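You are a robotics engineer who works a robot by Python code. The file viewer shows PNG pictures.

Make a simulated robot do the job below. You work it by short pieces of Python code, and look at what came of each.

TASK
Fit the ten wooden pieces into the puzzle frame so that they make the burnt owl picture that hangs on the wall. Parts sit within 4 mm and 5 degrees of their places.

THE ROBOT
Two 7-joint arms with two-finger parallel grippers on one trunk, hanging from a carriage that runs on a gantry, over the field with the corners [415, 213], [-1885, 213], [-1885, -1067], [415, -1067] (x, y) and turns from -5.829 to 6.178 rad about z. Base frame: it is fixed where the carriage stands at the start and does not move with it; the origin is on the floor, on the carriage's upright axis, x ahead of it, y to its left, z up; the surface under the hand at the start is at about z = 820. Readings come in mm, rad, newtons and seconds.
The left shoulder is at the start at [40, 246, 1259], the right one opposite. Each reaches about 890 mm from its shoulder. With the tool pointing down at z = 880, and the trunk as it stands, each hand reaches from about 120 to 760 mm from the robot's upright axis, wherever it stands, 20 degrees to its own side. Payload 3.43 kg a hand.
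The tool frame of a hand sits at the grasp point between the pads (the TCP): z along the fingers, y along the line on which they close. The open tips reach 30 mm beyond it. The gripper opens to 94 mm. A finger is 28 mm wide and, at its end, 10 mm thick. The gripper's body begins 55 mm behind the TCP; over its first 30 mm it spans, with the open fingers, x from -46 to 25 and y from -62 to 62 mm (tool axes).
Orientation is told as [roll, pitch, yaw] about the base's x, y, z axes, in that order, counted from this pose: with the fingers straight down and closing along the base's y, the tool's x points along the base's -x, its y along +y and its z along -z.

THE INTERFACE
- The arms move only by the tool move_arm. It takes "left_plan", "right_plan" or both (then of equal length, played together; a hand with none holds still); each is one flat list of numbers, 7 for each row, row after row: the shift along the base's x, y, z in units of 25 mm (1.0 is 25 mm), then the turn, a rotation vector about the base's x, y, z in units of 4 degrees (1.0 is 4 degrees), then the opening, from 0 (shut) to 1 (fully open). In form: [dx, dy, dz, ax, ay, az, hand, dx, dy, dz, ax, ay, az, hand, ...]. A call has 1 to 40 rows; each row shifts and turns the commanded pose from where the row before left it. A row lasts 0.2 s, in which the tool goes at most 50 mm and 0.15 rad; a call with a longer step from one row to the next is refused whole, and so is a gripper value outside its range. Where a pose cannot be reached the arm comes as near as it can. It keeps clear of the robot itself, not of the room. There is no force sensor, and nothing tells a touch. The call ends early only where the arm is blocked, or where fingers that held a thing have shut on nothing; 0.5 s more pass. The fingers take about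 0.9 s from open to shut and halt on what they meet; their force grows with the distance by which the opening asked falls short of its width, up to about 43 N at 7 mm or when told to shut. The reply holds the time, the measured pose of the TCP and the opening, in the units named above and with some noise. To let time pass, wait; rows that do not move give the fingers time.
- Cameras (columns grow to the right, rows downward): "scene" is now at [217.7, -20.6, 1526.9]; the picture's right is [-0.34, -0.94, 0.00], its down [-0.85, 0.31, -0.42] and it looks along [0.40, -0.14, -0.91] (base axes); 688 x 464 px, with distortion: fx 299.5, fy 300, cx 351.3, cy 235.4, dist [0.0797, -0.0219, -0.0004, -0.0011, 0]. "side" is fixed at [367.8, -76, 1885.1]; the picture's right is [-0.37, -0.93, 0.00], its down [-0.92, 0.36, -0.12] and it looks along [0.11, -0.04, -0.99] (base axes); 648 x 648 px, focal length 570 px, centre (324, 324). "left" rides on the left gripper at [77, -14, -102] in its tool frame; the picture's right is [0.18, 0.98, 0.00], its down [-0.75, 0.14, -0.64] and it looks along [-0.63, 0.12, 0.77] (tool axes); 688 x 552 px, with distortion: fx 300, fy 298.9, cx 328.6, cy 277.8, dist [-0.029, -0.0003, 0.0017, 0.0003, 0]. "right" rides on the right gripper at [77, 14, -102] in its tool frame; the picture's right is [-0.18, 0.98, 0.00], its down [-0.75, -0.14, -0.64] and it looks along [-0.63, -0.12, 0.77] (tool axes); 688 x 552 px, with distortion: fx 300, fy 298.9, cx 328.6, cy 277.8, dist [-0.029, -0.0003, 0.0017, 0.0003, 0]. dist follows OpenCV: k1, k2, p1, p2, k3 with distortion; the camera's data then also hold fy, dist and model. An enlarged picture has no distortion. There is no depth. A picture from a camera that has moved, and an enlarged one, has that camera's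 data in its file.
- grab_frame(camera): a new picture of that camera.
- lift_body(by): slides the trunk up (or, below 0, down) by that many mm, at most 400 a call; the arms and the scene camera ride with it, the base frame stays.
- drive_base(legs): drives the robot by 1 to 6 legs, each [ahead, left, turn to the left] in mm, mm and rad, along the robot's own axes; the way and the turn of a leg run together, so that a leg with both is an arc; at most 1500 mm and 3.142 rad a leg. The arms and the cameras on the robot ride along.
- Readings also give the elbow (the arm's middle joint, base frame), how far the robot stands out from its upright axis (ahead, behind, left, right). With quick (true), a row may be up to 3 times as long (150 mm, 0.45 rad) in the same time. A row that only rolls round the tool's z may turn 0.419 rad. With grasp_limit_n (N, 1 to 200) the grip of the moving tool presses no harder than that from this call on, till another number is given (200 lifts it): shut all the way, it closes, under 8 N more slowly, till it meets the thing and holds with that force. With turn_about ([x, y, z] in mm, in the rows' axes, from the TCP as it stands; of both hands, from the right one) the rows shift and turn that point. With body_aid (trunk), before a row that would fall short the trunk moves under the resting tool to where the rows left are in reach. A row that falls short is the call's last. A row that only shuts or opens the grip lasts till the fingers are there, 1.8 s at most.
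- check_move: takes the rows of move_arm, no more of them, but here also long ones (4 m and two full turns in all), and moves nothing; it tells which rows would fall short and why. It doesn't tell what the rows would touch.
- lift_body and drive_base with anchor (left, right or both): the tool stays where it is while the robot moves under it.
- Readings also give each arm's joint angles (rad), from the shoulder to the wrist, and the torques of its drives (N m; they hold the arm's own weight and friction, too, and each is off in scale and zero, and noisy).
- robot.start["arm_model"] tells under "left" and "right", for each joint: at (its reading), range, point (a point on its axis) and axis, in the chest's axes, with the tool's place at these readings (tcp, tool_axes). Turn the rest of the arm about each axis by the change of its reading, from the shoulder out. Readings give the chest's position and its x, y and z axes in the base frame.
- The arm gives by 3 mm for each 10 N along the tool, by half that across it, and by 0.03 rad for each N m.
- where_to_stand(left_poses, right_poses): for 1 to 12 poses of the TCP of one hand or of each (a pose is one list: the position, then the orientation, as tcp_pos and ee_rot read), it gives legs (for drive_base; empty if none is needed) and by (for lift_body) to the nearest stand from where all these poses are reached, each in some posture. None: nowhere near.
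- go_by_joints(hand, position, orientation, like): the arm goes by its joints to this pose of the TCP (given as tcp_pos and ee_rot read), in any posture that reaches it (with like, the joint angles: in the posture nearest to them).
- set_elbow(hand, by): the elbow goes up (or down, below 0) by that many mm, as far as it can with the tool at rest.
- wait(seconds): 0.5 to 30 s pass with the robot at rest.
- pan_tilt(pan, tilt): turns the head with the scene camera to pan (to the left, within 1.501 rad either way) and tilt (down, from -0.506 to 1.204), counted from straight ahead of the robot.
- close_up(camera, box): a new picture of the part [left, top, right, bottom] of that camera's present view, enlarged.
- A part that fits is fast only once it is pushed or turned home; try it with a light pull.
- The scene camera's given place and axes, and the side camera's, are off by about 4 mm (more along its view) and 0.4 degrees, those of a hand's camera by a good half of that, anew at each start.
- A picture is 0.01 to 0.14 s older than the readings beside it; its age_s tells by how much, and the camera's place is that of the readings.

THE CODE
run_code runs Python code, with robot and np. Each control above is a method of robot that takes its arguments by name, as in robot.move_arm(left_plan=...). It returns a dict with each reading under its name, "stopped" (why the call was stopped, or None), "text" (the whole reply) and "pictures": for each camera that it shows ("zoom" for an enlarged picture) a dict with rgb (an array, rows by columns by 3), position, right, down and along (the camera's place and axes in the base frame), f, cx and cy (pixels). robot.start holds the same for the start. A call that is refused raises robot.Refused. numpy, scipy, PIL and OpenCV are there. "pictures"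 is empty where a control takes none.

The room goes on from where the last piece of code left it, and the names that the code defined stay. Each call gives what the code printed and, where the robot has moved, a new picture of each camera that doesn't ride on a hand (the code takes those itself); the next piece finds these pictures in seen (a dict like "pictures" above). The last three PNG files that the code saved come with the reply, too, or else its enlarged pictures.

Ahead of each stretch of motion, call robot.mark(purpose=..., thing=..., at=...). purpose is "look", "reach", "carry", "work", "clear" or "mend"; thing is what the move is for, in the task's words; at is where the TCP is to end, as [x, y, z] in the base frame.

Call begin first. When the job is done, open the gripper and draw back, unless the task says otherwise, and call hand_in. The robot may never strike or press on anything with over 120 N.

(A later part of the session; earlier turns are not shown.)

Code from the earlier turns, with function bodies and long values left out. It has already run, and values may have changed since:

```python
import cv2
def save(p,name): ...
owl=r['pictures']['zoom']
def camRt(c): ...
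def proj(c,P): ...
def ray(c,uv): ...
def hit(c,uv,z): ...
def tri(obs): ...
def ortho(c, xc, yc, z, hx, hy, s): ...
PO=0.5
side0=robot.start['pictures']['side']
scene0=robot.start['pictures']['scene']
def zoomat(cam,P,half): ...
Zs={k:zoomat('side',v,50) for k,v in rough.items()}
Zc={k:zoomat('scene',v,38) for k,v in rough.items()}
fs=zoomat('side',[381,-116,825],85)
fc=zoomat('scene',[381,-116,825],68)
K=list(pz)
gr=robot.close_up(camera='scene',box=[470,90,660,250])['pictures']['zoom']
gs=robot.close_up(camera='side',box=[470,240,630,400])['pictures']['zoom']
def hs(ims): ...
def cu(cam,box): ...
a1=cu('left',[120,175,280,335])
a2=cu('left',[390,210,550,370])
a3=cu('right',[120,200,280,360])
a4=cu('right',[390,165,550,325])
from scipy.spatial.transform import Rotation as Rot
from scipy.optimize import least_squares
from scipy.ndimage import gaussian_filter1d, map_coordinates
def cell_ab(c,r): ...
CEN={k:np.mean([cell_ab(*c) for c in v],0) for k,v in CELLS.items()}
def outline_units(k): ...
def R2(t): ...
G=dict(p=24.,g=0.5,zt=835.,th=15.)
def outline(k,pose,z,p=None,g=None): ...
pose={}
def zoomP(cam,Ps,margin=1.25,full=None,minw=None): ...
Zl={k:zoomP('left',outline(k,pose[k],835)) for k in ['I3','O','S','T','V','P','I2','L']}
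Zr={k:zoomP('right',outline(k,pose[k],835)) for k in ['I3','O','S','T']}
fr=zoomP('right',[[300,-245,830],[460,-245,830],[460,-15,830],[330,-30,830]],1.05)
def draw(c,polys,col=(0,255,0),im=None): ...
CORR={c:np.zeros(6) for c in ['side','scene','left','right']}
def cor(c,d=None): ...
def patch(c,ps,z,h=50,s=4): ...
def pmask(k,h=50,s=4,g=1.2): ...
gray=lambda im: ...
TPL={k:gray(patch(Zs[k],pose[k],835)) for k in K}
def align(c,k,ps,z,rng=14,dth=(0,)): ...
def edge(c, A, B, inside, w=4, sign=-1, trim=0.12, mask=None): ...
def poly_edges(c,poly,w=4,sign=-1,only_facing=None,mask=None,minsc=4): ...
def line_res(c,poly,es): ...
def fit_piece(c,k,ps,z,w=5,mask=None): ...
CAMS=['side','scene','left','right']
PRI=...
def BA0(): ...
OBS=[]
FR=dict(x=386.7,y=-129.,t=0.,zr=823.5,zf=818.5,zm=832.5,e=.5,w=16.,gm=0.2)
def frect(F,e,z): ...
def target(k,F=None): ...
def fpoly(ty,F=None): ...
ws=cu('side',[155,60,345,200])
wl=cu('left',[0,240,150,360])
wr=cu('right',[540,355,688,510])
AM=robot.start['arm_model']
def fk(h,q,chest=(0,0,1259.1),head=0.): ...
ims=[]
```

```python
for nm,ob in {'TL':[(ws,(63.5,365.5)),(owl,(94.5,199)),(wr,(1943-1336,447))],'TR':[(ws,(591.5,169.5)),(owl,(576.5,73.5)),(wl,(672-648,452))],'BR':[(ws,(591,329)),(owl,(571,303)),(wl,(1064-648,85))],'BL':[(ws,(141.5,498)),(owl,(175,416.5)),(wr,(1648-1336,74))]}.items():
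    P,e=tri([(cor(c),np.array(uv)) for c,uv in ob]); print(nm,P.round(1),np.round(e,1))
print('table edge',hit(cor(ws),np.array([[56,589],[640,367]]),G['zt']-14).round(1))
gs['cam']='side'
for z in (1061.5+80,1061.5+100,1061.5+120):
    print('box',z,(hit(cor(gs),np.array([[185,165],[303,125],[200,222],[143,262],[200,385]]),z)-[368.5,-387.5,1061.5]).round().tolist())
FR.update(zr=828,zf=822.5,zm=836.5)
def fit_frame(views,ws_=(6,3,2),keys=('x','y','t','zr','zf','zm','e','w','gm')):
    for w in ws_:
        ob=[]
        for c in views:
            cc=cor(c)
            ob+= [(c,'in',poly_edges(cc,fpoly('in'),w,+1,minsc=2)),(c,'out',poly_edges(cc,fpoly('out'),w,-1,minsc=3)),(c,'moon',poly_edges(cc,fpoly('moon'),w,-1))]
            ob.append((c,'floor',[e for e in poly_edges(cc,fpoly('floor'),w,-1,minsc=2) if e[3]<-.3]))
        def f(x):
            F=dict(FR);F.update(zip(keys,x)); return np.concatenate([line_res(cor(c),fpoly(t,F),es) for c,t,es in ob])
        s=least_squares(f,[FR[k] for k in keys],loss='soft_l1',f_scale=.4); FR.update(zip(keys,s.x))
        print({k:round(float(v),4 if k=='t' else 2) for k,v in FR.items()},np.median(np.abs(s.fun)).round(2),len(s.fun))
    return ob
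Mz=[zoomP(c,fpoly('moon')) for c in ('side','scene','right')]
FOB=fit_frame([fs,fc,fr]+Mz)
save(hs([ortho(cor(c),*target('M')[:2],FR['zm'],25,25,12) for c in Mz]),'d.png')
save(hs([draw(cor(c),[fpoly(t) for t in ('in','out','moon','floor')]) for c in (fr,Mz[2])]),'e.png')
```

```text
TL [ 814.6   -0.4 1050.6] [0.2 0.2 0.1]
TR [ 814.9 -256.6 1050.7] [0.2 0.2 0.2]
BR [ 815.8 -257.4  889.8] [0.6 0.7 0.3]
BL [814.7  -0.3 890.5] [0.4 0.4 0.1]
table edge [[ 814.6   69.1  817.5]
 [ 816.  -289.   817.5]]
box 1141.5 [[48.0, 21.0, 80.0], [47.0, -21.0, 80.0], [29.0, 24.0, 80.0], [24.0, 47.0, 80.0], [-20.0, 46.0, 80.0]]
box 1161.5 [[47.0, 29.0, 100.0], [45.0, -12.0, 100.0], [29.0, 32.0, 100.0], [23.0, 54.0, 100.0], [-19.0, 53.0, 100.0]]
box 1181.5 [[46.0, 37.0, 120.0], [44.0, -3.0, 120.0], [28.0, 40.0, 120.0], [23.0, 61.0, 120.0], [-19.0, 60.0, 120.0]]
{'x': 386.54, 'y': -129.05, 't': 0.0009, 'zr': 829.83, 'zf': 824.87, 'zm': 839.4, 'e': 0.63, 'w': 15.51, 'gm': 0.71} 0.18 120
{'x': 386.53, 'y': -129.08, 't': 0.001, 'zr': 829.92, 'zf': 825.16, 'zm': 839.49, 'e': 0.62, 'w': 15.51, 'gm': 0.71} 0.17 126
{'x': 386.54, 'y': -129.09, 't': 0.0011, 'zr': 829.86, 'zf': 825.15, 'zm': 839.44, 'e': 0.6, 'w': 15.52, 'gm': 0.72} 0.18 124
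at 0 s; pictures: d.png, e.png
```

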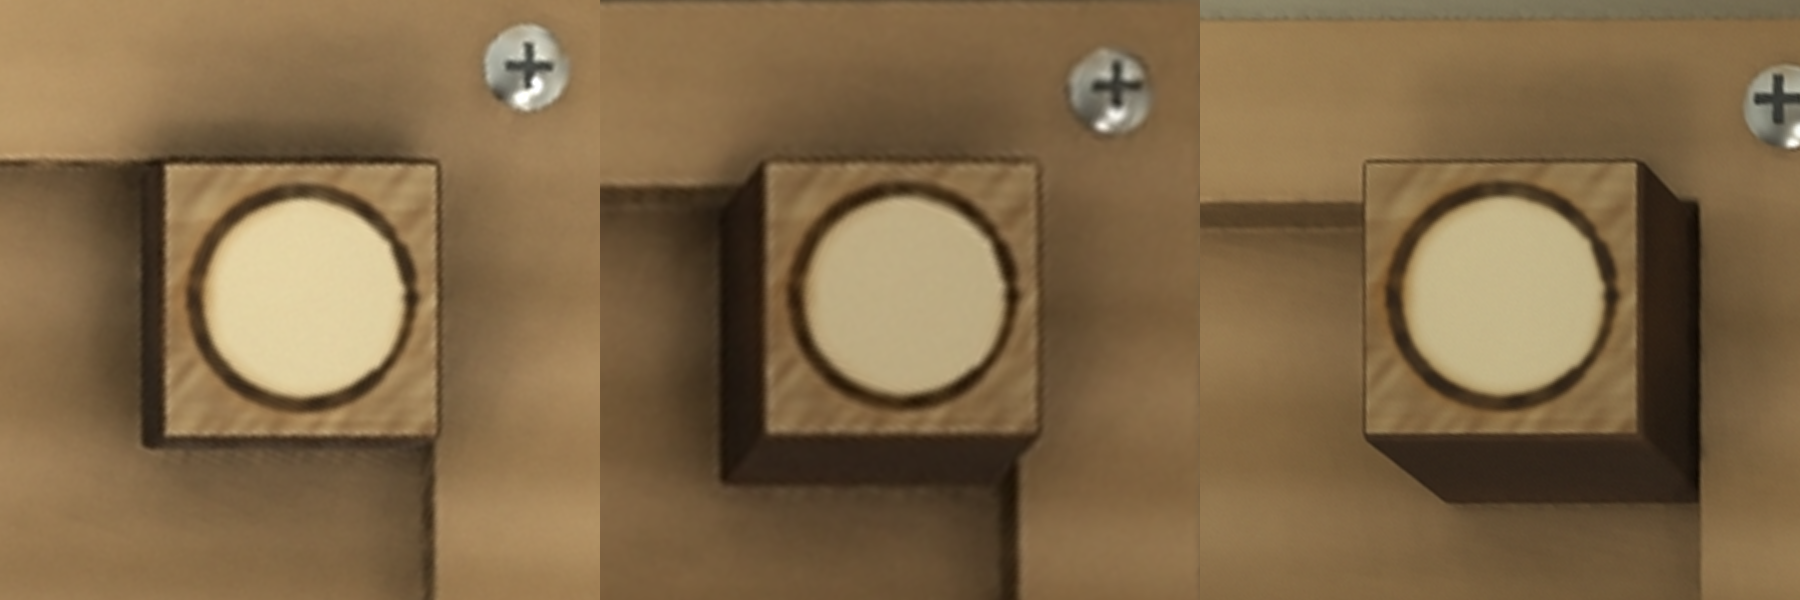

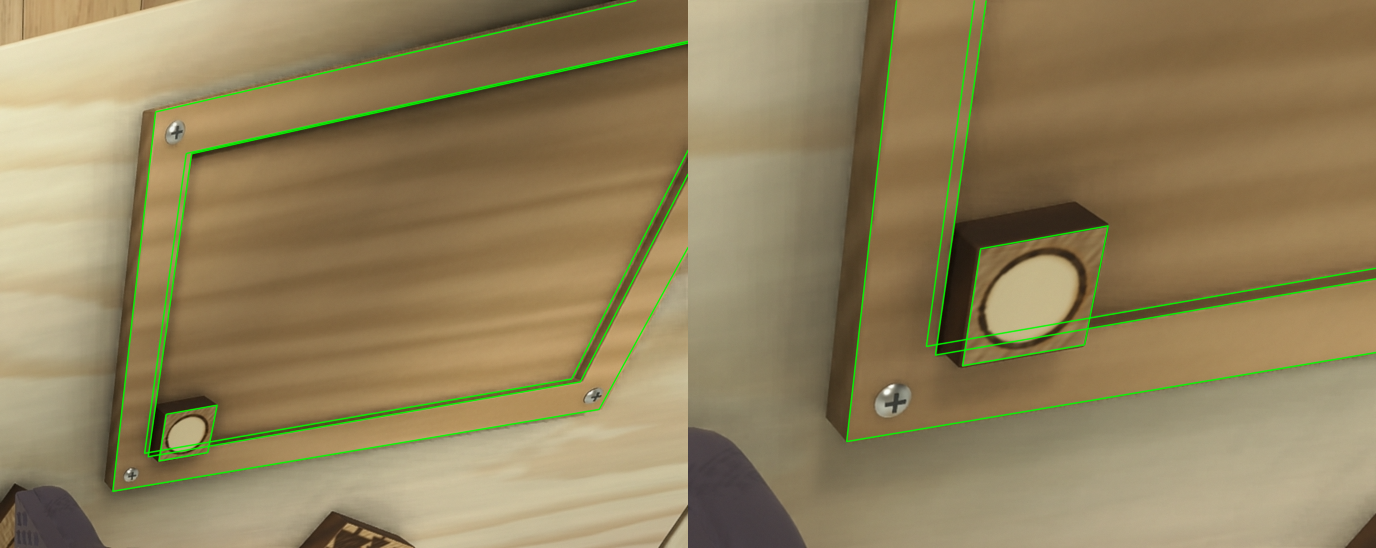

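```python
# grasp: hand, place yaw (deg), grasp point in cell coords, width
PLAN={'V':('right',180,(6.5,1+4.5/24),47),'P':('right',90,(1+4.5/24,3.5),47),'T':('left',-180,(2,2-4.5/24),23),'S':('left',-180,(.5,1-4.5/24),47),
'I2':('right',90,(2+4/24,0),23),'F':('right',90,(4+4/24,0),23),'U':('left',-90,(5.4,1),71),'O':('left',0,(6.5,3.5),47),'I3':('left',-270,(4+4.5/24,4),23),'L':('left',0,(4,2-4/24),23)}
ORDER=list(PLAN)
def gab(k): return (cell_ab(*PLAN[k][2])-CEN[k])*24
def wrap(a): return (a+np.pi)%(2*np.pi)-np.pi
def pickpose(k): return np.r_[pose[k][:2]+R2(pose[k][2])@gab(k)],np.radians(PLAN[k][1])+pose[k][2]
def placepose(k): t=target(k); return np.r_[t[:2]+R2(t[2])@gab(k)],np.radians(PLAN[k][1])+t[2]
PS={'left':[],'right':[]}
for k in ORDER:
    a,ya=pickpose(k);b,yb=placepose(k); print(k,PLAN[k][0],a.round(),np.degrees(ya).round(),b.round(),np.degrees(yb).round())
    PS[PLAN[k][0]]+=[[*a,854,0,0,wrap(ya)],[*b,862,0,0,wrap(yb)]]
r=robot.where_to_stand(left_poses=np.array(PS['left']).tolist(),right_poses=np.array(PS['right']).tolist()); print(r['text'])
ms=cu('side',[400,30,650,290]); ms['cam']='side'; mc=cu('scene',[380,30,640,220]); mc['cam']='scene'; mr=cu('right',[170,210,400,390]); mr['cam']='right'
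save(hs([ms,mc,mr]),'f.png'); print(ms['rgb'].shape,mc['rgb'].shape)
```

```text
V right [ 725. -141.] 41.0 [ 406. -201.] 180.0
P right [ 743. -241.] 12.0 [350. -74.] 90.0
T left [726.  70.] 4.0 [391. -93.] -180.0
S left [694.  -1.] -73.0 [415. -57.] -180.0
I2 right [ 733. -390.] 47.0 [435. -97.] 90.0
F right [ 468. -283.] -37.0 [ 435. -145.] 90.0
U left [392.  41.] -100.0 [ 411. -175.] -90.0
O left [ 534. -108.] -29.0 [ 351. -201.] 0.0
I3 left [610. -38.] -101.0 [ 339. -146.] -270.0
L left [ 629. -228.] -72.0 [ 391. -141.] 0.0
legs: [[300.0, -150.0, 0.0]]
by: 100.0
Traceback (most recent call last):
  File "code12", line 15, in <module>
    ms=cu('side',[400,30,650,290]); ms['cam']='side'; mc=cu('scene',[380,30,640,220]); mc['cam']='scene'; mr=cu('right',[170,210,400,390]); mr['cam']='right'
  File "code5", line 2, in cu
    def cu(cam,box): return robot.close_up(camera=cam,box=[int(b) for b in box])['pictures']['zoom']
                            ~~~~~~~~~~~~~~^^^^^^^^^^^^^^^^^^^^^^^^^^^^^^^^^^^^^^
Refused: 650 is not a number from 0 to 648
at 0 s; pictures: scene, side
```

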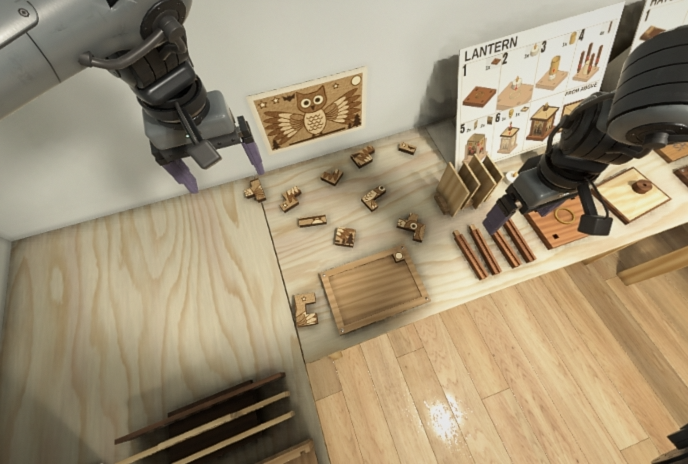

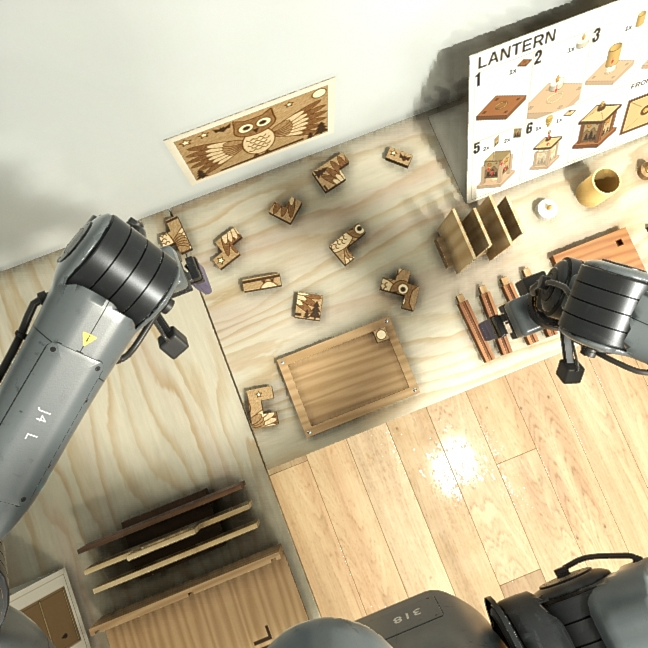

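```python
ms=cu('side',[398,30,648,280]); ms['cam']='side'; mc=cu('scene',[380,30,640,220]); mc['cam']='scene'; mr=cu('right',[170,210,400,390]); mr['cam']='right'
save(hs([ms,mc,mr]),'f.png'); print(ms['rgb'].shape,mc['rgb'].shape)
R0=np.diag([-1.,1,-1])
def Rtool(yaw): return Rot.from_rotvec([0,0,yaw]).as_matrix()@R0
def ik(h,p,R,q0,chest,head=0.,n=60,centre=0.):
    q=np.array(q0,float); rg=np.array(AM[h]['range'])
    for it in range(n):
        t,Rc,pts,axs,_=fk(h,q,chest,head)
        e=np.r_[(p-t)/300,Rot.from_matrix(R@Rc.T).as_rotvec()]
        if np.linalg.norm(e)<1e-4 and (not centre or it>20): break
        J=np.vstack([np.cross(axs,t-pts).T/300,axs.T]); fre=np.ones(7)
        for _ in range(3):
            Jf=J*fre; Ji=Jf.T@np.linalg.inv(Jf@Jf.T+1e-4*np.eye(6)); dq=Ji@e
            if centre and it<18:
                u=(q-rg.mean(1))/(rg[:,1]-rg[:,0])*2; dq+=(np.eye(7)-Ji@Jf)@(-centre*u**7*fre)
            bad=((q+dq<rg[:,0])&(q<=rg[:,0]+1e-6))|((q+dq>rg[:,1])&(q>=rg[:,1]-1e-6))
            if not bad.any(): break
            fre[bad]=0
        q=np.clip(q+dq*min(1,.3/max(np.abs(dq).max(),1e-9)),rg[:,0],rg[:,1])
    return q,np.linalg.norm(e[:3])*300,np.linalg.norm(e[3:])
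def simseq(chest,head=0.,verbose=True,hands=('left','right')):
    for h in hands:
        q=np.array(AM[h]['at']); p=fk(h,q,chest,head)[0]; y=head
        for k in ORDER:
            if PLAN[k][0]!=h: continue
            for nm,(a,ya) in (('pick',pickpose(k)),('place',placepose(k))):
                P=np.r_[a,858]
                for s in np.linspace(0,1,7)[1:]:
                    q,e1,e2=ik(h,p+(P-p)*s,Rtool(y+(ya-y)*s),q,chest,head,centre=.1,n=40)
                p,y=P,ya; pts=fk(h,q,chest,head)[2]
                print(h,k,nm,q.round(2),'err',round(e1,1),round(e2,3),'elbow',pts[3].round(),'j5',(pts[4]-P).round())
simseq((150,-140,1259))
```

```text
(648, 648, 3) (459, 688, 3)
left T pick [ 1.5   0.44 -1.9   1.2  -1.21  0.07  2.41] err 0.0 0.0 elbow [ 507.  225. 1225.] j5 [ -4.  -4. 268.]
left T place [ 1.55  0.15 -2.07  2.22 -1.17 -0.31  0.45] err 0.0 0.0 elbow [ 529.  129. 1238.] j5 [ 22. -10. 264.]
left S pick [ 1.52  0.36 -1.93  1.32 -1.19  0.04  1.29] err 0.0 0.0 elbow [ 517.  197. 1230.] j5 [ -3.  -2. 268.]
left S place [ 1.54  0.31 -2.07  2.24 -1.18 -0.33  0.3 ] err 0.0 0.0 elbow [ 520.  184. 1235.] j5 [ 24.  -7. 264.]
left U pick [ 1.47  0.7  -2.07  2.42 -1.23 -0.47  1.48] err 0.0 0.0 elbow [ 464.  303. 1216.] j5 [ 35.  -3. 260.]
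left U place [ 1.54 -0.05 -2.01  1.99 -1.18 -0.2   2.01] err 0.0 0.0 elbow [ 526.   60. 1236.] j5 [ 14.  -6. 267.]
left O pick [ 1.5   0.24 -1.92  1.81 -1.23 -0.15  2.62] err 0.0 0.0 elbow [ 525.  158. 1225.] j5 [ 12.   0. 267.]
left O place [ 0.81  0.19 -1.5   1.89 -1.47 -0.68  3.  ] err 64.7 0.249 elbow [ 438.  140. 1028.] j5 [ 97.  58. 186.]
left I3 pick [ 1.58  0.37 -2.02  1.67 -1.13 -0.03  1.09] err 0.0 0.0 elbow [ 517.  201. 1248.] j5 [  3.   1. 268.]
left I3 place [ 1.55 -0.11 -2.06  2.2  -1.18 -0.3  -0.89] err 0.0 0.0 elbow [ 523.   41. 1236.] j5 [ 18. -15. 265.]
left L pick [ 1.47 -0.17 -1.91  1.09 -1.24  0.06  1.61] err 0.0 0.0 elbow [ 516.   19. 1216.] j5 [ -4.  -1. 268.]
left L place [ 0.94  0.36 -1.52  1.99 -1.47 -0.56  3.  ] err 50.3 0.199 elbow [ 456.  197. 1068.] j5 [ 85.  54. 212.]
right V pick [-1.15  2.57  0.83  1.94 -0.67  0.07  2.18] err 181.1 0.337 elbow [ 470. -551. 1360.] j5 [-133. -200.  354.]
right V place [-1.15  2.57  0.72  2.47 -0.7  -0.2   0.05] err 101.4 0.2 elbow [ 469. -553. 1358.] j5 [  36. -131.  322.]
right P pick [-1.15  2.57  0.73  1.81 -0.66  0.15  2.55] err 136.0 0.254 elbow [ 469. -553. 1358.] j5 [-122. -135.  337.]
right P place [-1.15  2.57  0.85  2.51 -0.65 -0.12  1.72] err 188.4 0.351 elbow [ 470. -551. 1361.] j5 [  81. -242.  348.]
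right I2 pick [-1.15  2.57  0.55  1.66 -0.64  0.24  1.81] err 71.5 0.134 elbow [ 469. -557. 1354.] j5 [-87. -45. 310.]
right I2 place [-1.15  2.57  0.84  2.39 -0.66 -0.08  1.62] err 165.4 0.302 elbow [ 470. -551. 1361.] j5 [  30. -219.  342.]
right F pick [-1.15  2.57  0.06  2.43  0.1  -0.54  3.  ] err 82.9 0.426 elbow [ 463. -569. 1346.] j5 [ -62. -169.  235.]
right F place [-1.15  2.57  0.8   2.41 -0.7  -0.13  1.62] err 133.5 0.256 elbow [ 470. -552. 1360.] j5 [  24. -176.  336.]
at 0 s; pictures: none, as the robot has not moved
```

```python
def mount(h):
    s=-1 if h=='left' else 1
    al=np.array([-0.6302,-s*0.1183,0.7674]); al/=np.linalg.norm(al); ri=np.array([al[1],-al[0],0]); ri/=np.linalg.norm(ri); dn=np.cross(al,ri)
    return np.array([ri,dn,al]),np.array([76.7,s*14.4,-102.])
def toolpose(c):
    R,t=camRt(c); Rm,tm=mount(c['cam']); Rt=R.T@Rm
    return t-Rt@tm,Rt
def rpy(Rt): return Rot.from_matrix(Rt@R0.T).as_euler('xyz')
def intool(c,d=None):
    Rm,tm=mount(c['cam']); o={k:v for k,v in c.items() if k[0]!='_'}; o.update(position=tm,right=Rm[0],down=Rm[1],along=Rm[2]); return cor(o,d)
for c,h in ((a1,'left'),(a2,'left'),(a3,'right'),(a4,'right')): c['cam']=h
for c in (a1,a3): p,R=toolpose(c); print(p,rpy(R))
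for c,uv in ((a1,[(473,72),(475,244)]),(a2,[(219,68),(152,210)]),(a3,[(458,84),(522,225)]),(a4,[(183,93),(181,255)])):
    print(c['cam'],hit(intool(c),np.array(uv),30).round(2).tolist(),hit(intool(c,np.zeros(6)),np.array(uv),30).round(2).tolist())
Q0={'left':np.array(AM['left']['at']),'right':np.array([1.5,.3,-1.95,1.4,-1.2,0,2.])}
def simseq(chest,head=0.,hands=('left','right')):
    for h in hands:
        q=Q0[h].copy(); p,R=fk(h,q,chest,head)[:2]; y=rpy(R)[2]
        for k in ORDER:
            if PLAN[k][0]!=h: continue
            for nm,(a,ya) in (('pick',pickpose(k)),('place',placepose(k))):
                P=np.r_[a,858]
                for s in np.linspace(0,1,5)[1:]:
                    q,e1,e2=ik(h,p+(P-p)*s,Rtool(y+(ya-y)*s),q,chest,head,centre=.05,n=40)
                p,y=P,ya; pts=fk(h,q,chest,head)[2]
                print(h,k,nm,q.round(2),'err',round(e1,1),round(e2,3),'elbow',pts[3].round(),'j5',(pts[4]-P).round())
simseq((170,-110,1259))
save(hs([ms,mc,mr]),'g.png')
```

```text
[ 565.5846   70.2816 1156.7108] [-0.0003  0.0011  0.0001]
[ 368.7289 -387.2155 1062.2852] [ 0.0012 -0.0013 -0.0005]
left [[12.12, -45.18, 30.0], [-16.19, -45.17, 30.0]] [[10.44, -45.56, 30.0], [-18.57, -45.51, 30.0]]
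left [[11.76, 50.4, 30.0], [-15.34, 50.49, 30.0]] [[10.04, 52.56, 30.0], [-17.75, 52.63, 30.0]]
right [[12.71, -48.19, 30.0], [-14.54, -47.91, 30.0]] [[12.07, -46.6, 30.0], [-14.75, -46.41, 30.0]]
right [[13.21, 47.15, 30.0], [-13.79, 47.3, 30.0]] [[12.18, 47.11, 30.0], [-14.48, 47.24, 30.0]]
left T pick [ 1.54  0.42 -1.98  1.31 -1.16  0.08  2.55] err 0.0 0.0 elbow [ 531.  247. 1237.] j5 [ -5.  -4. 268.]
left T place [ 1.58  0.   -2.09  2.2  -1.13 -0.29  0.56] err 0.0 0.0 elbow [ 549.  110. 1248.] j5 [ 19. -12. 265.]
left S pick [ 1.52  0.32 -1.94  1.39 -1.18  0.02  1.39] err 0.0 0.0 elbow [ 540.  214. 1232.] j5 [ -2.  -1. 268.]
left S place [ 1.56  0.17 -2.08  2.23 -1.16 -0.31  0.42] err 0.0 0.0 elbow [ 548.  167. 1241.] j5 [ 22. -10. 264.]
left U pick [ 1.49  0.52 -2.12  2.43 -1.21 -0.48  1.66] err 0.0 0.0 elbow [ 515.  283. 1219.] j5 [ 35. -10. 259.]
left U place [ 1.51 -0.15 -1.98  1.94 -1.21 -0.19  2.07] err 0.0 0.0 elbow [ 539.   57. 1228.] j5 [ 13.  -7. 267.]
left O pick [ 1.49  0.15 -1.92  1.8  -1.23 -0.16  2.7 ] err 0.0 0.0 elbow [ 548.  159. 1222.] j5 [ 12.  -1. 267.]
left O place [ 0.74  0.1  -1.5   1.82 -1.47 -0.76  3.  ] err 70.5 0.263 elbow [ 442.  138. 1010.] j5 [ 99.  56. 173.]
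left I3 pick [ 1.59  0.3  -2.03  1.7  -1.12 -0.04  1.19] err 0.0 0.0 elbow [ 542.  209. 1250.] j5 [  3.   1. 268.]
left I3 place [ 1.57 -0.25 -2.06  2.15 -1.15 -0.26 -0.8 ] err 0.0 0.0 elbow [ 532.   27. 1243.] j5 [ 15. -14. 266.]
left L pick [ 1.42 -0.24 -1.84  1.04 -1.3  -0.01  1.62] err 0.0 0.0 elbow [ 527.   27. 1203.] j5 [  1.   0. 268.]
left L place [ 0.88  0.28 -1.51  1.94 -1.47 -0.61  3.  ] err 58.0 0.227 elbow [ 469.  200. 1048.] j5 [ 92.  57. 199.]
right V pick [ 1.5   0.05 -1.94  1.06 -1.21  0.11  1.91] err 0.0 0.0 elbow [ 548. -345. 1222.] j5 [ -7.   4. 268.]
right V place [ 1.58  0.27 -2.14  2.32 -1.13 -0.37  0.39] err 0.0 0.0 elbow [ 544. -421. 1246.] j5 [ 26.  11. 263.]
right P pick [ 1.46  0.28 -1.85  1.13 -1.25  0.04  2.22] err 0.0 0.0 elbow [ 541. -422. 1215.] j5 [ -2.   2. 268.]
right P place [ 1.49 -0.18 -2.01  2.12 -1.24 -0.29  2.27] err 0.0 0.0 elbow [ 536. -268. 1219.] j5 [ 17.  14. 265.]
right I2 pick [ 1.56  0.59 -2.01  1.29 -1.14  0.11  1.49] err 0.0 0.0 elbow [ 507. -522. 1241.] j5 [ -6.   6. 268.]
right I2 place [ 1.51  0.03 -1.99  2.03 -1.22 -0.23  1.97] err 0.0 0.0 elbow [ 548. -337. 1226.] j5 [ 17.   7. 266.]
right F pick [ 0.35  0.89 -0.79  2.18 -1.47 -0.67  3.  ] err 53.2 0.215 elbow [ 309. -605. 1049.] j5 [  25. -105.  202.]
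right F place [ 1.52  0.17 -2.02  2.14 -1.21 -0.28  1.93] err 0.0 0.0 elbow [ 548. -385. 1228.] j5 [ 20.   8. 265.]
at 0 s; pictures: none, as the robot has not moved
```

View /workdir/runs/start0/g.png

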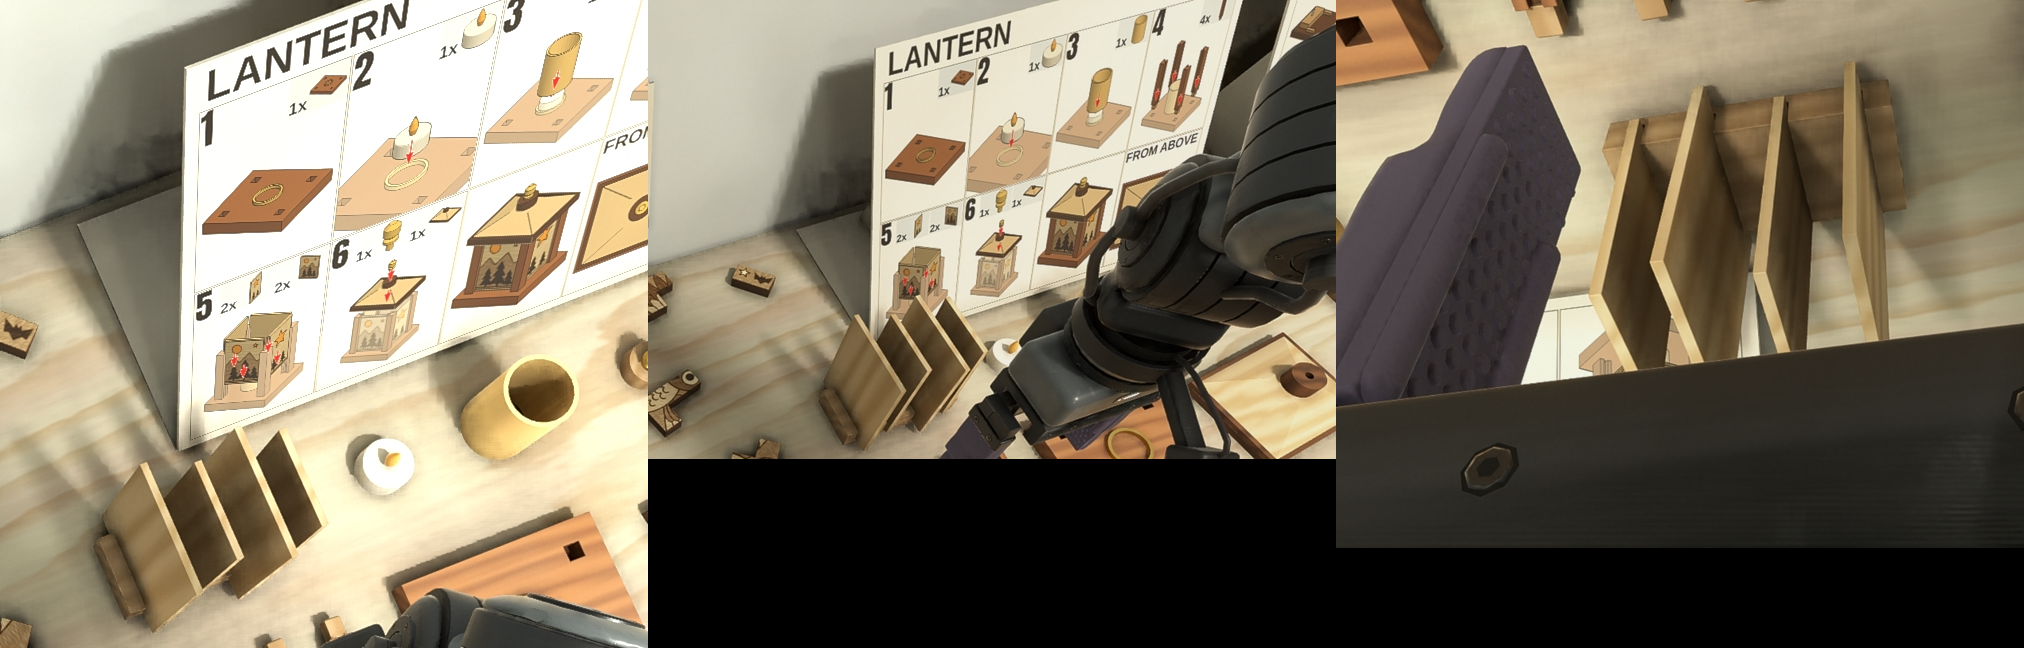

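```python
for nm,ob in {'sheet TL':[(ms,(185,66)),(mc,(875-648,48))],'sheet foot back':[(ms,(77,223)),(mc,(797-648,229))],'panel1 top far':[(ms,(143,464)),(mc,(857-648,315))],'panel1 top near':[(ms,(195,596)),(mc,(903-648,391)),(mr,(1849-1336,233))]}.items():
    P,e=tri([(cor(c),np.array(uv,float)) for c,uv in ob]); print(nm,P.round(1),np.round(e,1))
print('sheet BL',hit(cor(ms),np.array([179.,450]),820))
# hand camera housing extent
for z in (1164,1180): print((hit(cor(gs),np.array([[346,540],[363,488],[372,580],[447,578],[466,527],[440,498.]]),z)-[368.7,-387.2,1062.3]).round().tolist())
# wrist stub
p,R,pts,axs,Ts=fk('right',AM['right']['at'])
gr['cam']='scene'
for nm,ob in {'stub6':[(gs,(300,165)),(gr,(1035-688,280))],'cam':[(gs,(407,535)),(gr,(1122-688,385))],'stub5':[(gs,(478,455)),(gr,(1275-688,148))]}.items():
    P,e=tri([(cor(c),np.array(uv,float)) for c,uv in ob]); print(nm,(P-p).round(1),np.round(e,1))
```

```text
sheet TL [ 763.5 -465.4 1082.1] [0.2 0.2]
sheet foot back [ 804.2 -465.8  820.3] [0.7 0.7]
panel1 top far [ 583.6 -396.7  940.7] [0.4 0.4]
panel1 top near [ 490.1 -396.2  938.6] [2.5 0.9 1.7]
sheet BL [ 611.4476 -466.7641  820.    ]
[[-80.0, 31.0, 102.0], [-68.0, 19.0, 102.0], [-95.0, 29.0, 102.0], [-103.0, 7.0, 102.0], [-90.0, -6.0, 102.0], [-79.0, -2.0, 102.0]]
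[[-79.0, 37.0, 118.0], [-66.0, 26.0, 118.0], [-93.0, 35.0, 118.0], [-100.0, 13.0, 118.0], [-88.0, 1.0, 118.0], [-78.0, 5.0, 118.0]]
stub6 [ 21.  -45.   34.4] [19.1 19.1]
cam [-83.4  18.6 115.2] [0.4 0.4]
stub5 [-55.3  50.2 250. ] [1. 1.]
at 0 s; pictures: none, as the robot has not moved
```

```python
PLAN['F']=('right',270,(4+4/24,0),23); PLAN['O']=('left',-180,(6.5,3.5),47); PLAN['L']=('left',-180,(4,2-4/24),23)
d=(np.array([545,-60,930])-[368.6,-388,1062])/25
print(robot.check_move(right_plan=[*(d/10),0,0,1,1]*10)['text'])
qa=np.array(AM['right']['at'])
for tgt,yaw in (((500,-150,1000),41),((450,-250,1060),41)):
    qb,e1,e2=ik('right',np.array(tgt,float),Rtool(np.radians(yaw)),Q0['right'],(0,0,1259),centre=.05); print(qb,e1)
    for s in np.linspace(0,1,11):
        p,R,pts,axs,_=fk('right',qa+(qb-qa)*s); print(round(s,1),p.round(),R[:,2].round(2),pts[3].round(),pts[4].round())
```

```text
right hand would fall short: row 6, 7, 8, 9, 10 (row 6: joint 1, 2 at its end (1 is at the shoulder); short by 4.0 mm and 0.0 rad; another posture of the arm reaches the last pose; with body_aid the robot looks for a place from which the rows are in reach)
[ 1.8383  0.4985 -1.9285  1.7103 -1.3135  0.2008  2.0509] 7.896940126926099e-13
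0.0 [ 368. -388. 1062.] [ 0.  0. -1.] [ 133. -519. 1441.] [ 346. -370. 1325.]
0.1 [ 364. -425. 1055.] [ 0.06  0.1  -0.99] [  87. -552. 1402.] [ 331. -432. 1318.]
0.2 [ 363. -434. 1032.] [ 0.11  0.23 -0.97] [  61. -574. 1349.] [ 321. -474. 1291.]
0.3 [ 370. -416. 1003.] [ 0.12  0.36 -0.93] [  59. -584. 1291.] [ 325. -491. 1253.]
0.4 [ 386. -374.  977.] [ 0.11  0.47 -0.88] [  81. -583. 1239.] [ 346. -481. 1217.]
0.5 [ 407. -316.  960.] [ 0.06  0.55 -0.83] [ 123. -571. 1201.] [ 379. -447. 1191.]
0.6 [ 425. -254.  955.] [-0.02  0.57 -0.82] [ 178. -548. 1184.] [ 417. -394. 1182.]
0.7 [ 440. -198.  957.] [-0.09  0.53 -0.84] [ 235. -516. 1191.] [ 450. -329. 1189.]
0.8 [ 453. -159.  964.] [-0.13  0.41 -0.9 ] [ 287. -477. 1220.] [ 472. -260. 1210.]
0.9 [ 471. -142.  976.] [-0.1   0.23 -0.97] [ 325. -432. 1269.] [ 483. -197. 1237.]
1.0 [ 500. -150. 1000.] [ 0. -0. -1.] [ 343. -382. 1331.] [ 485. -144. 1267.]
[ 2.0608  0.8108 -1.9977  1.98   -1.3831  0.2793  1.9791] 0.0
0.0 [ 368. -388. 1062.] [ 0.  0. -1.] [ 133. -519. 1441.] [ 346. -370. 1325.]
0.1 [ 358. -424. 1063.] [ 0.05  0.08 -1.  ] [  84. -547. 1412.] [ 326. -424. 1325.]
0.2 [ 351. -434. 1049.] [ 0.09  0.18 -0.98] [  54. -568. 1369.] [ 311. -461. 1310.]
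0.3 [ 352. -421. 1030.] [ 0.11  0.3  -0.95] [  45. -581. 1321.] [ 308. -478. 1285.]
0.4 [ 362. -388. 1012.] [ 0.11  0.4  -0.91] [  58. -586. 1276.] [ 320. -475. 1259.]
0.5 [ 377. -345. 1003.] [ 0.07  0.48 -0.88] [  90. -582. 1243.] [ 343. -453. 1242.]
0.6 [ 392. -298. 1002.] [ 0.02  0.5  -0.86] [ 134. -572. 1228.] [ 372. -416. 1239.]
0.7 [ 405. -259. 1007.] [-0.04  0.47 -0.88] [ 182. -554. 1234.] [ 398. -370. 1248.]
0.8 [ 417. -235. 1017.] [-0.07  0.37 -0.93] [ 225. -531. 1262.] [ 417. -321. 1269.]
0.9 [ 431. -231. 1033.] [-0.06  0.21 -0.98] [ 257. -504. 1308.] [ 428. -276. 1295.]
1.0 [ 450. -250. 1060.] [ 0. -0. -1.] [ 270. -472. 1367.] [ 431. -241. 1325.]
at 0 s; pictures: scene, side
```

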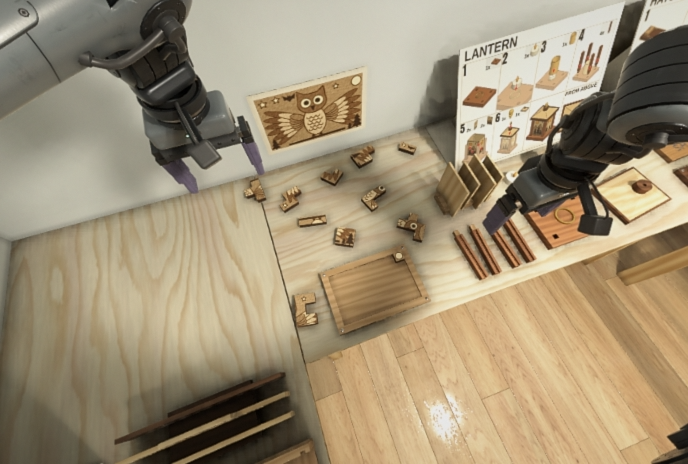

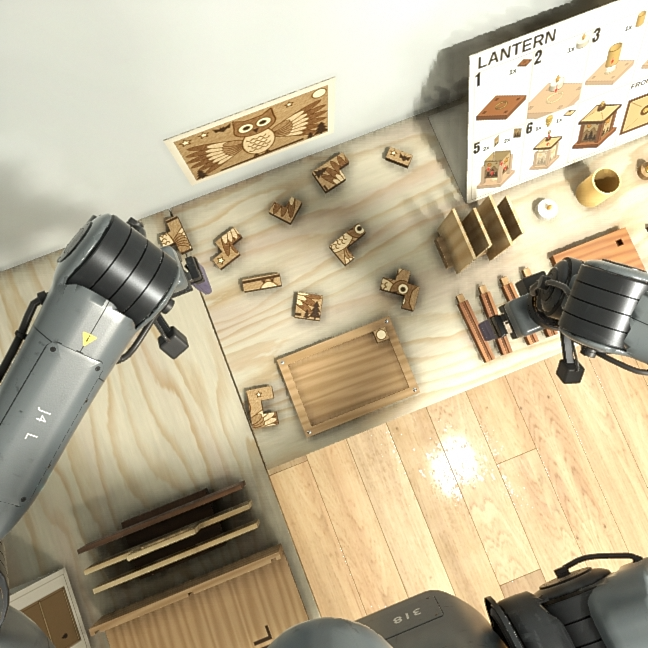

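```python
NAME={'V':'wooden piece with the right wing tip','P':'wooden piece with the left tree','T':'wooden piece with the left inner wing','S':'wooden piece with the corner star','I2':'wooden piece with star and bat','F':'wooden piece with the owl\'s head','U':'wooden piece with the right star','O':'wooden piece with the two trees','I3':'wooden piece with the owl\'s feet','L':'wooden piece with right eye and breast'}
qb,e1,e2=ik('right',np.array([480.,-150,1020]),Rtool(np.radians(41)),Q0['right'],(0,0,1259),centre=.05)
robot.mark(purpose='reach',thing=NAME['V'],at=[725,-141,855])
r=robot.go_by_joints(hand='right',position=[480,-150,1020],orientation=[0,0,float(np.radians(41))],like=qb.tolist()); print(r['text']); LAST=r
c=robot.grab_frame(camera='right')['pictures']['right']; c['cam']='right'; p,R=toolpose(c); print(p,rpy(R))
save(draw(cor(c),[outline(k,pose[k],G['zt']) for k in K]+[fpoly('in')]),'a.png')
```

```text
Traceback (most recent call last):
  File "code17", line 5, in <module>
    r=robot.go_by_joints(hand='right',position=[480,-150,1020],orientation=[0,0,float(np.radians(41))],like=qb.tolist()); print(r['text']); LAST=r
Refused: it found no way there; nothing moved
at 0 s; pictures: scene, side
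```

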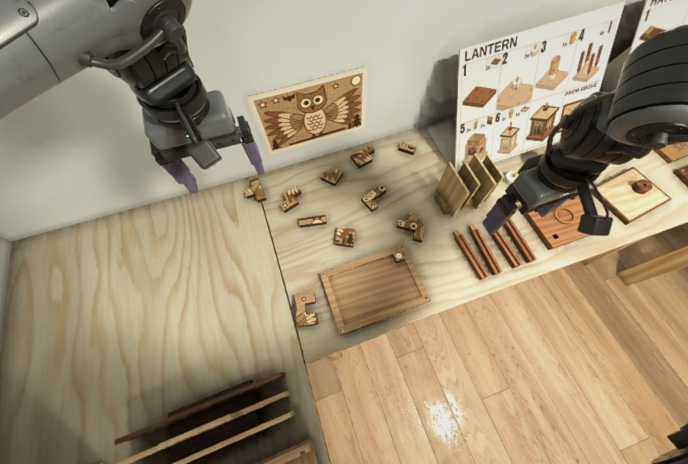

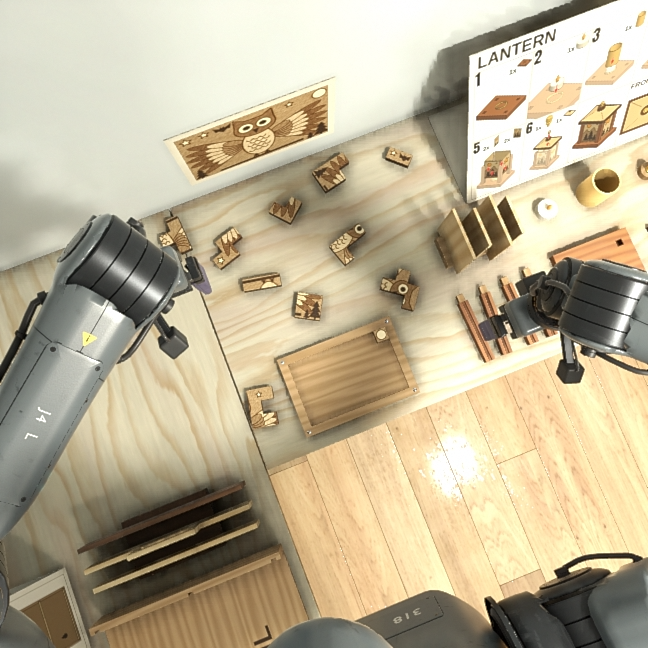

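```python
for tgt in ((480,-150,1020),(480,-150,960),(500,-130,950),(520,-110,940),(480,-200,960),(480,-150,990)):
  for q0 in ([1.5,.3,-1.95,1.4,-1.2,0,2.],[2.0,.5,-2.4,1.4,-.8,0.3,2.]):
    qb,e1,e2=ik('right',np.array(tgt,float),Rtool(np.radians(41)),q0,(0,0,1259))
    P=np.array([fk('right',qa+(qb-qa)*s)[0] for s in np.linspace(0,1,21)])
    u=(P[-1]-P[0])/np.linalg.norm(P[-1]-P[0])
    print(tgt,qb.round(2),'sink',(tgt[2]-P[:,2].min()).round(),'dev',np.linalg.norm(np.cross(P-P[0],u),axis=1).max().round())
```

```text
(480, -150, 1020) [ 1.79  0.55 -1.79  1.79 -1.43  0.17  2.08] sink 50.0 dev 76.0
(480, -150, 1020) [ 2.13  0.41 -2.27  1.86 -1.    0.37  2.22] sink 36.0 dev 78.0
(480, -150, 960) [ 1.7   0.54 -1.85  1.76 -1.34  0.07  2.07] sink 28.0 dev 88.0
(480, -150, 960) [ 2.01  0.39 -2.31  1.82 -0.94  0.27  2.22] sink 20.0 dev 81.0
(500, -130, 950) [ 1.68  0.45 -1.86  1.64 -1.33  0.08  2.04] sink 31.0 dev 96.0
(500, -130, 950) [ 1.97  0.32 -2.3   1.71 -0.93  0.29  2.21] sink 23.0 dev 87.0
(520, -110, 940) [ 1.66  0.37 -1.87  1.52 -1.31  0.09  2.  ] sink 36.0 dev 106.0
(520, -110, 940) [ 1.92  0.24 -2.29  1.6  -0.93  0.33  2.19] sink 28.0 dev 94.0
(480, -200, 960) [ 1.72  0.66 -1.88  1.79 -1.33  0.07  1.98] sink 28.0 dev 86.0
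(480, -200, 960) [ 2.05  0.5  -2.37  1.85 -0.93  0.26  2.12] sink 25.0 dev 91.0
(480, -150, 990) [ 1.75  0.55 -1.82  1.78 -1.39  0.12  2.08] sink 38.0 dev 82.0
(480, -150, 990) [ 2.07  0.4  -2.29  1.84 -0.97  0.32  2.22] sink 24.0 dev 79.0
at 0 s; pictures: none, as the robot has not moved
```

```python
qb,e1,e2=ik('right',np.array([500.,-130,965]),Rtool(np.radians(41)),[1.8,.4,-2.1,1.6,-1.1,.2,2.1],(0,0,1259)); print(qb)
r=robot.go_by_joints(hand='right',position=[500,-130,965],orientation=[0,0,float(np.radians(41))],like=qb.tolist()); print(r['text']); LAST=r
c=robot.grab_frame(camera='right')['pictures']['right']; c['cam']='right'; p,R=toolpose(c); print(p,rpy(R))
save(draw(cor(c),[outline(k,pose[k],G['zt']) for k in K]+[fpoly('in')]),'h1.png')
```

```text
[ 1.8603  0.4058 -2.0777  1.6916 -1.1536  0.218   2.119 ]
Traceback (most recent call last):
  File "code19", line 3, in <module>
    r=robot.go_by_joints(hand='right',position=[500,-130,965],orientation=[0,0,float(np.radians(41))],like=qb.tolist()); print(r['text']); LAST=r
Refused: it found no way there; nothing moved
at 0 s; pictures: scene, side
```

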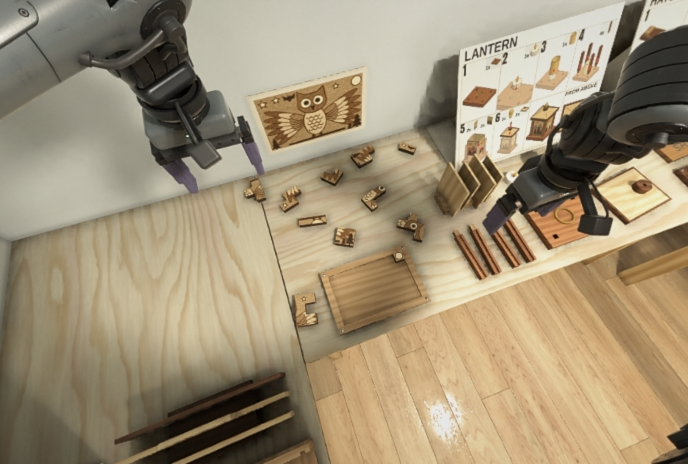

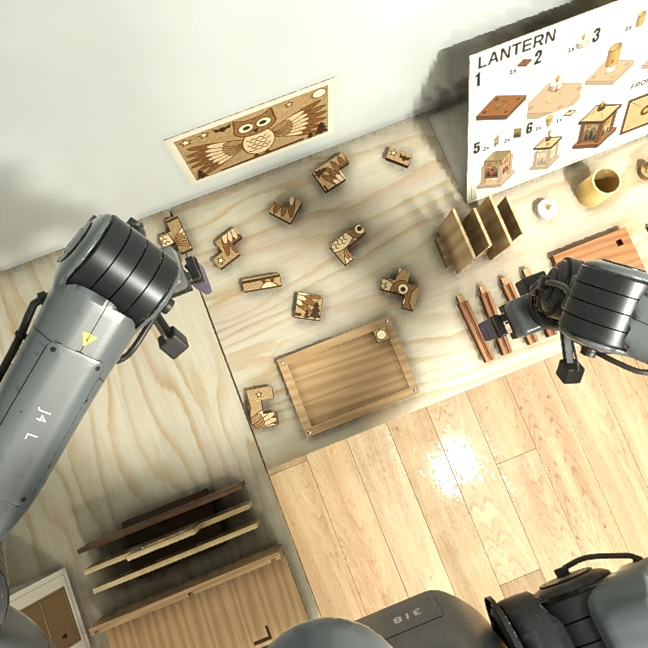

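```python
done=False
for tgt in ((490,-200,980),(490,-230,1000),(470,-260,1020),(450,-280,1060)):
  for q0 in ([1.8,.4,-2.1,1.6,-1.1,.2,2.1],[1.5,.3,-1.95,1.4,-1.2,0,2.]):
    qb,e1,e2=ik('right',np.array(tgt,float),Rtool(np.radians(41)),q0,(0,0,1259))
    try:
        r=robot.go_by_joints(hand='right',position=list(tgt),orientation=[0,0,float(np.radians(41))],like=qb.tolist()); print(tgt,qb,r['text']); LAST=r; done=True; break
    except robot.Refused as e: print(tgt,qb.round(2),e)
  if done: break
if done:
    c=robot.grab_frame(camera='right')['pictures']['right']; c['cam']='right'; p,R=toolpose(c); print(p,rpy(R))
    save(draw(cor(c),[outline(k,pose[k],G['zt']) for k in K]+[fpoly('in')]),'h1.png')
```

```text
(490, -200, 980) [ 1.93  0.59 -2.12  1.8  -1.17  0.21  2.02] it found no way there; nothing moved
(490, -200, 980) [ 1.75  0.65 -1.86  1.76 -1.36  0.11  1.96] it found no way there; nothing moved
(490, -230, 1000) [ 1.9852  0.6605 -2.1378  1.8164 -1.1997  0.242   1.9637] time_s: 5.4
left_tcp_pos: [564.4, 70.5, 1156.9]
left_ee_rot: [0.001, -0.002, -0.001]
left_opening: 94.0
left_joint angles: [2.101, 0.126, -1.988, 1.204, -1.457, 0.611, 2.573]
left_joint torques: [20.15, 1.86, 8.69, -8.31, 0.25, -0.13, 0.07]
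left_elbow: [339.3, 261.6, 1420.2]
right_tcp_pos: [489.1, -229.8, 1000.0]
right_ee_rot: [-0.001, -0.001, 0.714]
right_opening: 94.1
right_joint angles: [1.967, 0.67, -2.108, 1.817, -1.222, 0.229, 1.96]
right_joint torques: [18.91, -1.79, 8.65, -1.11, 0.14, -0.09, 0.06]
right_elbow: [307.2, -434.7, 1351.6]
trunk travel left (down, up): [-572.0, 209.0]
robot x, y, heading: [-0.1, 1.7, 0.001]
stands out: [619.0, 94.0, 341.0, 516.0]
chest position: [0.4, -0.1, 1258.7]
chest axes: [[1.0, 0.0, 0.0], [0.0, 1.0, 0.0], [0.0, 0.0, 1.0]]
head pan, tilt: [-0.344, 1.134]
[ 490.7732 -229.1614 1000.4587] [-0.0019 -0.003   0.7161]
at 5 s; pictures: scene, side, h1.png
```

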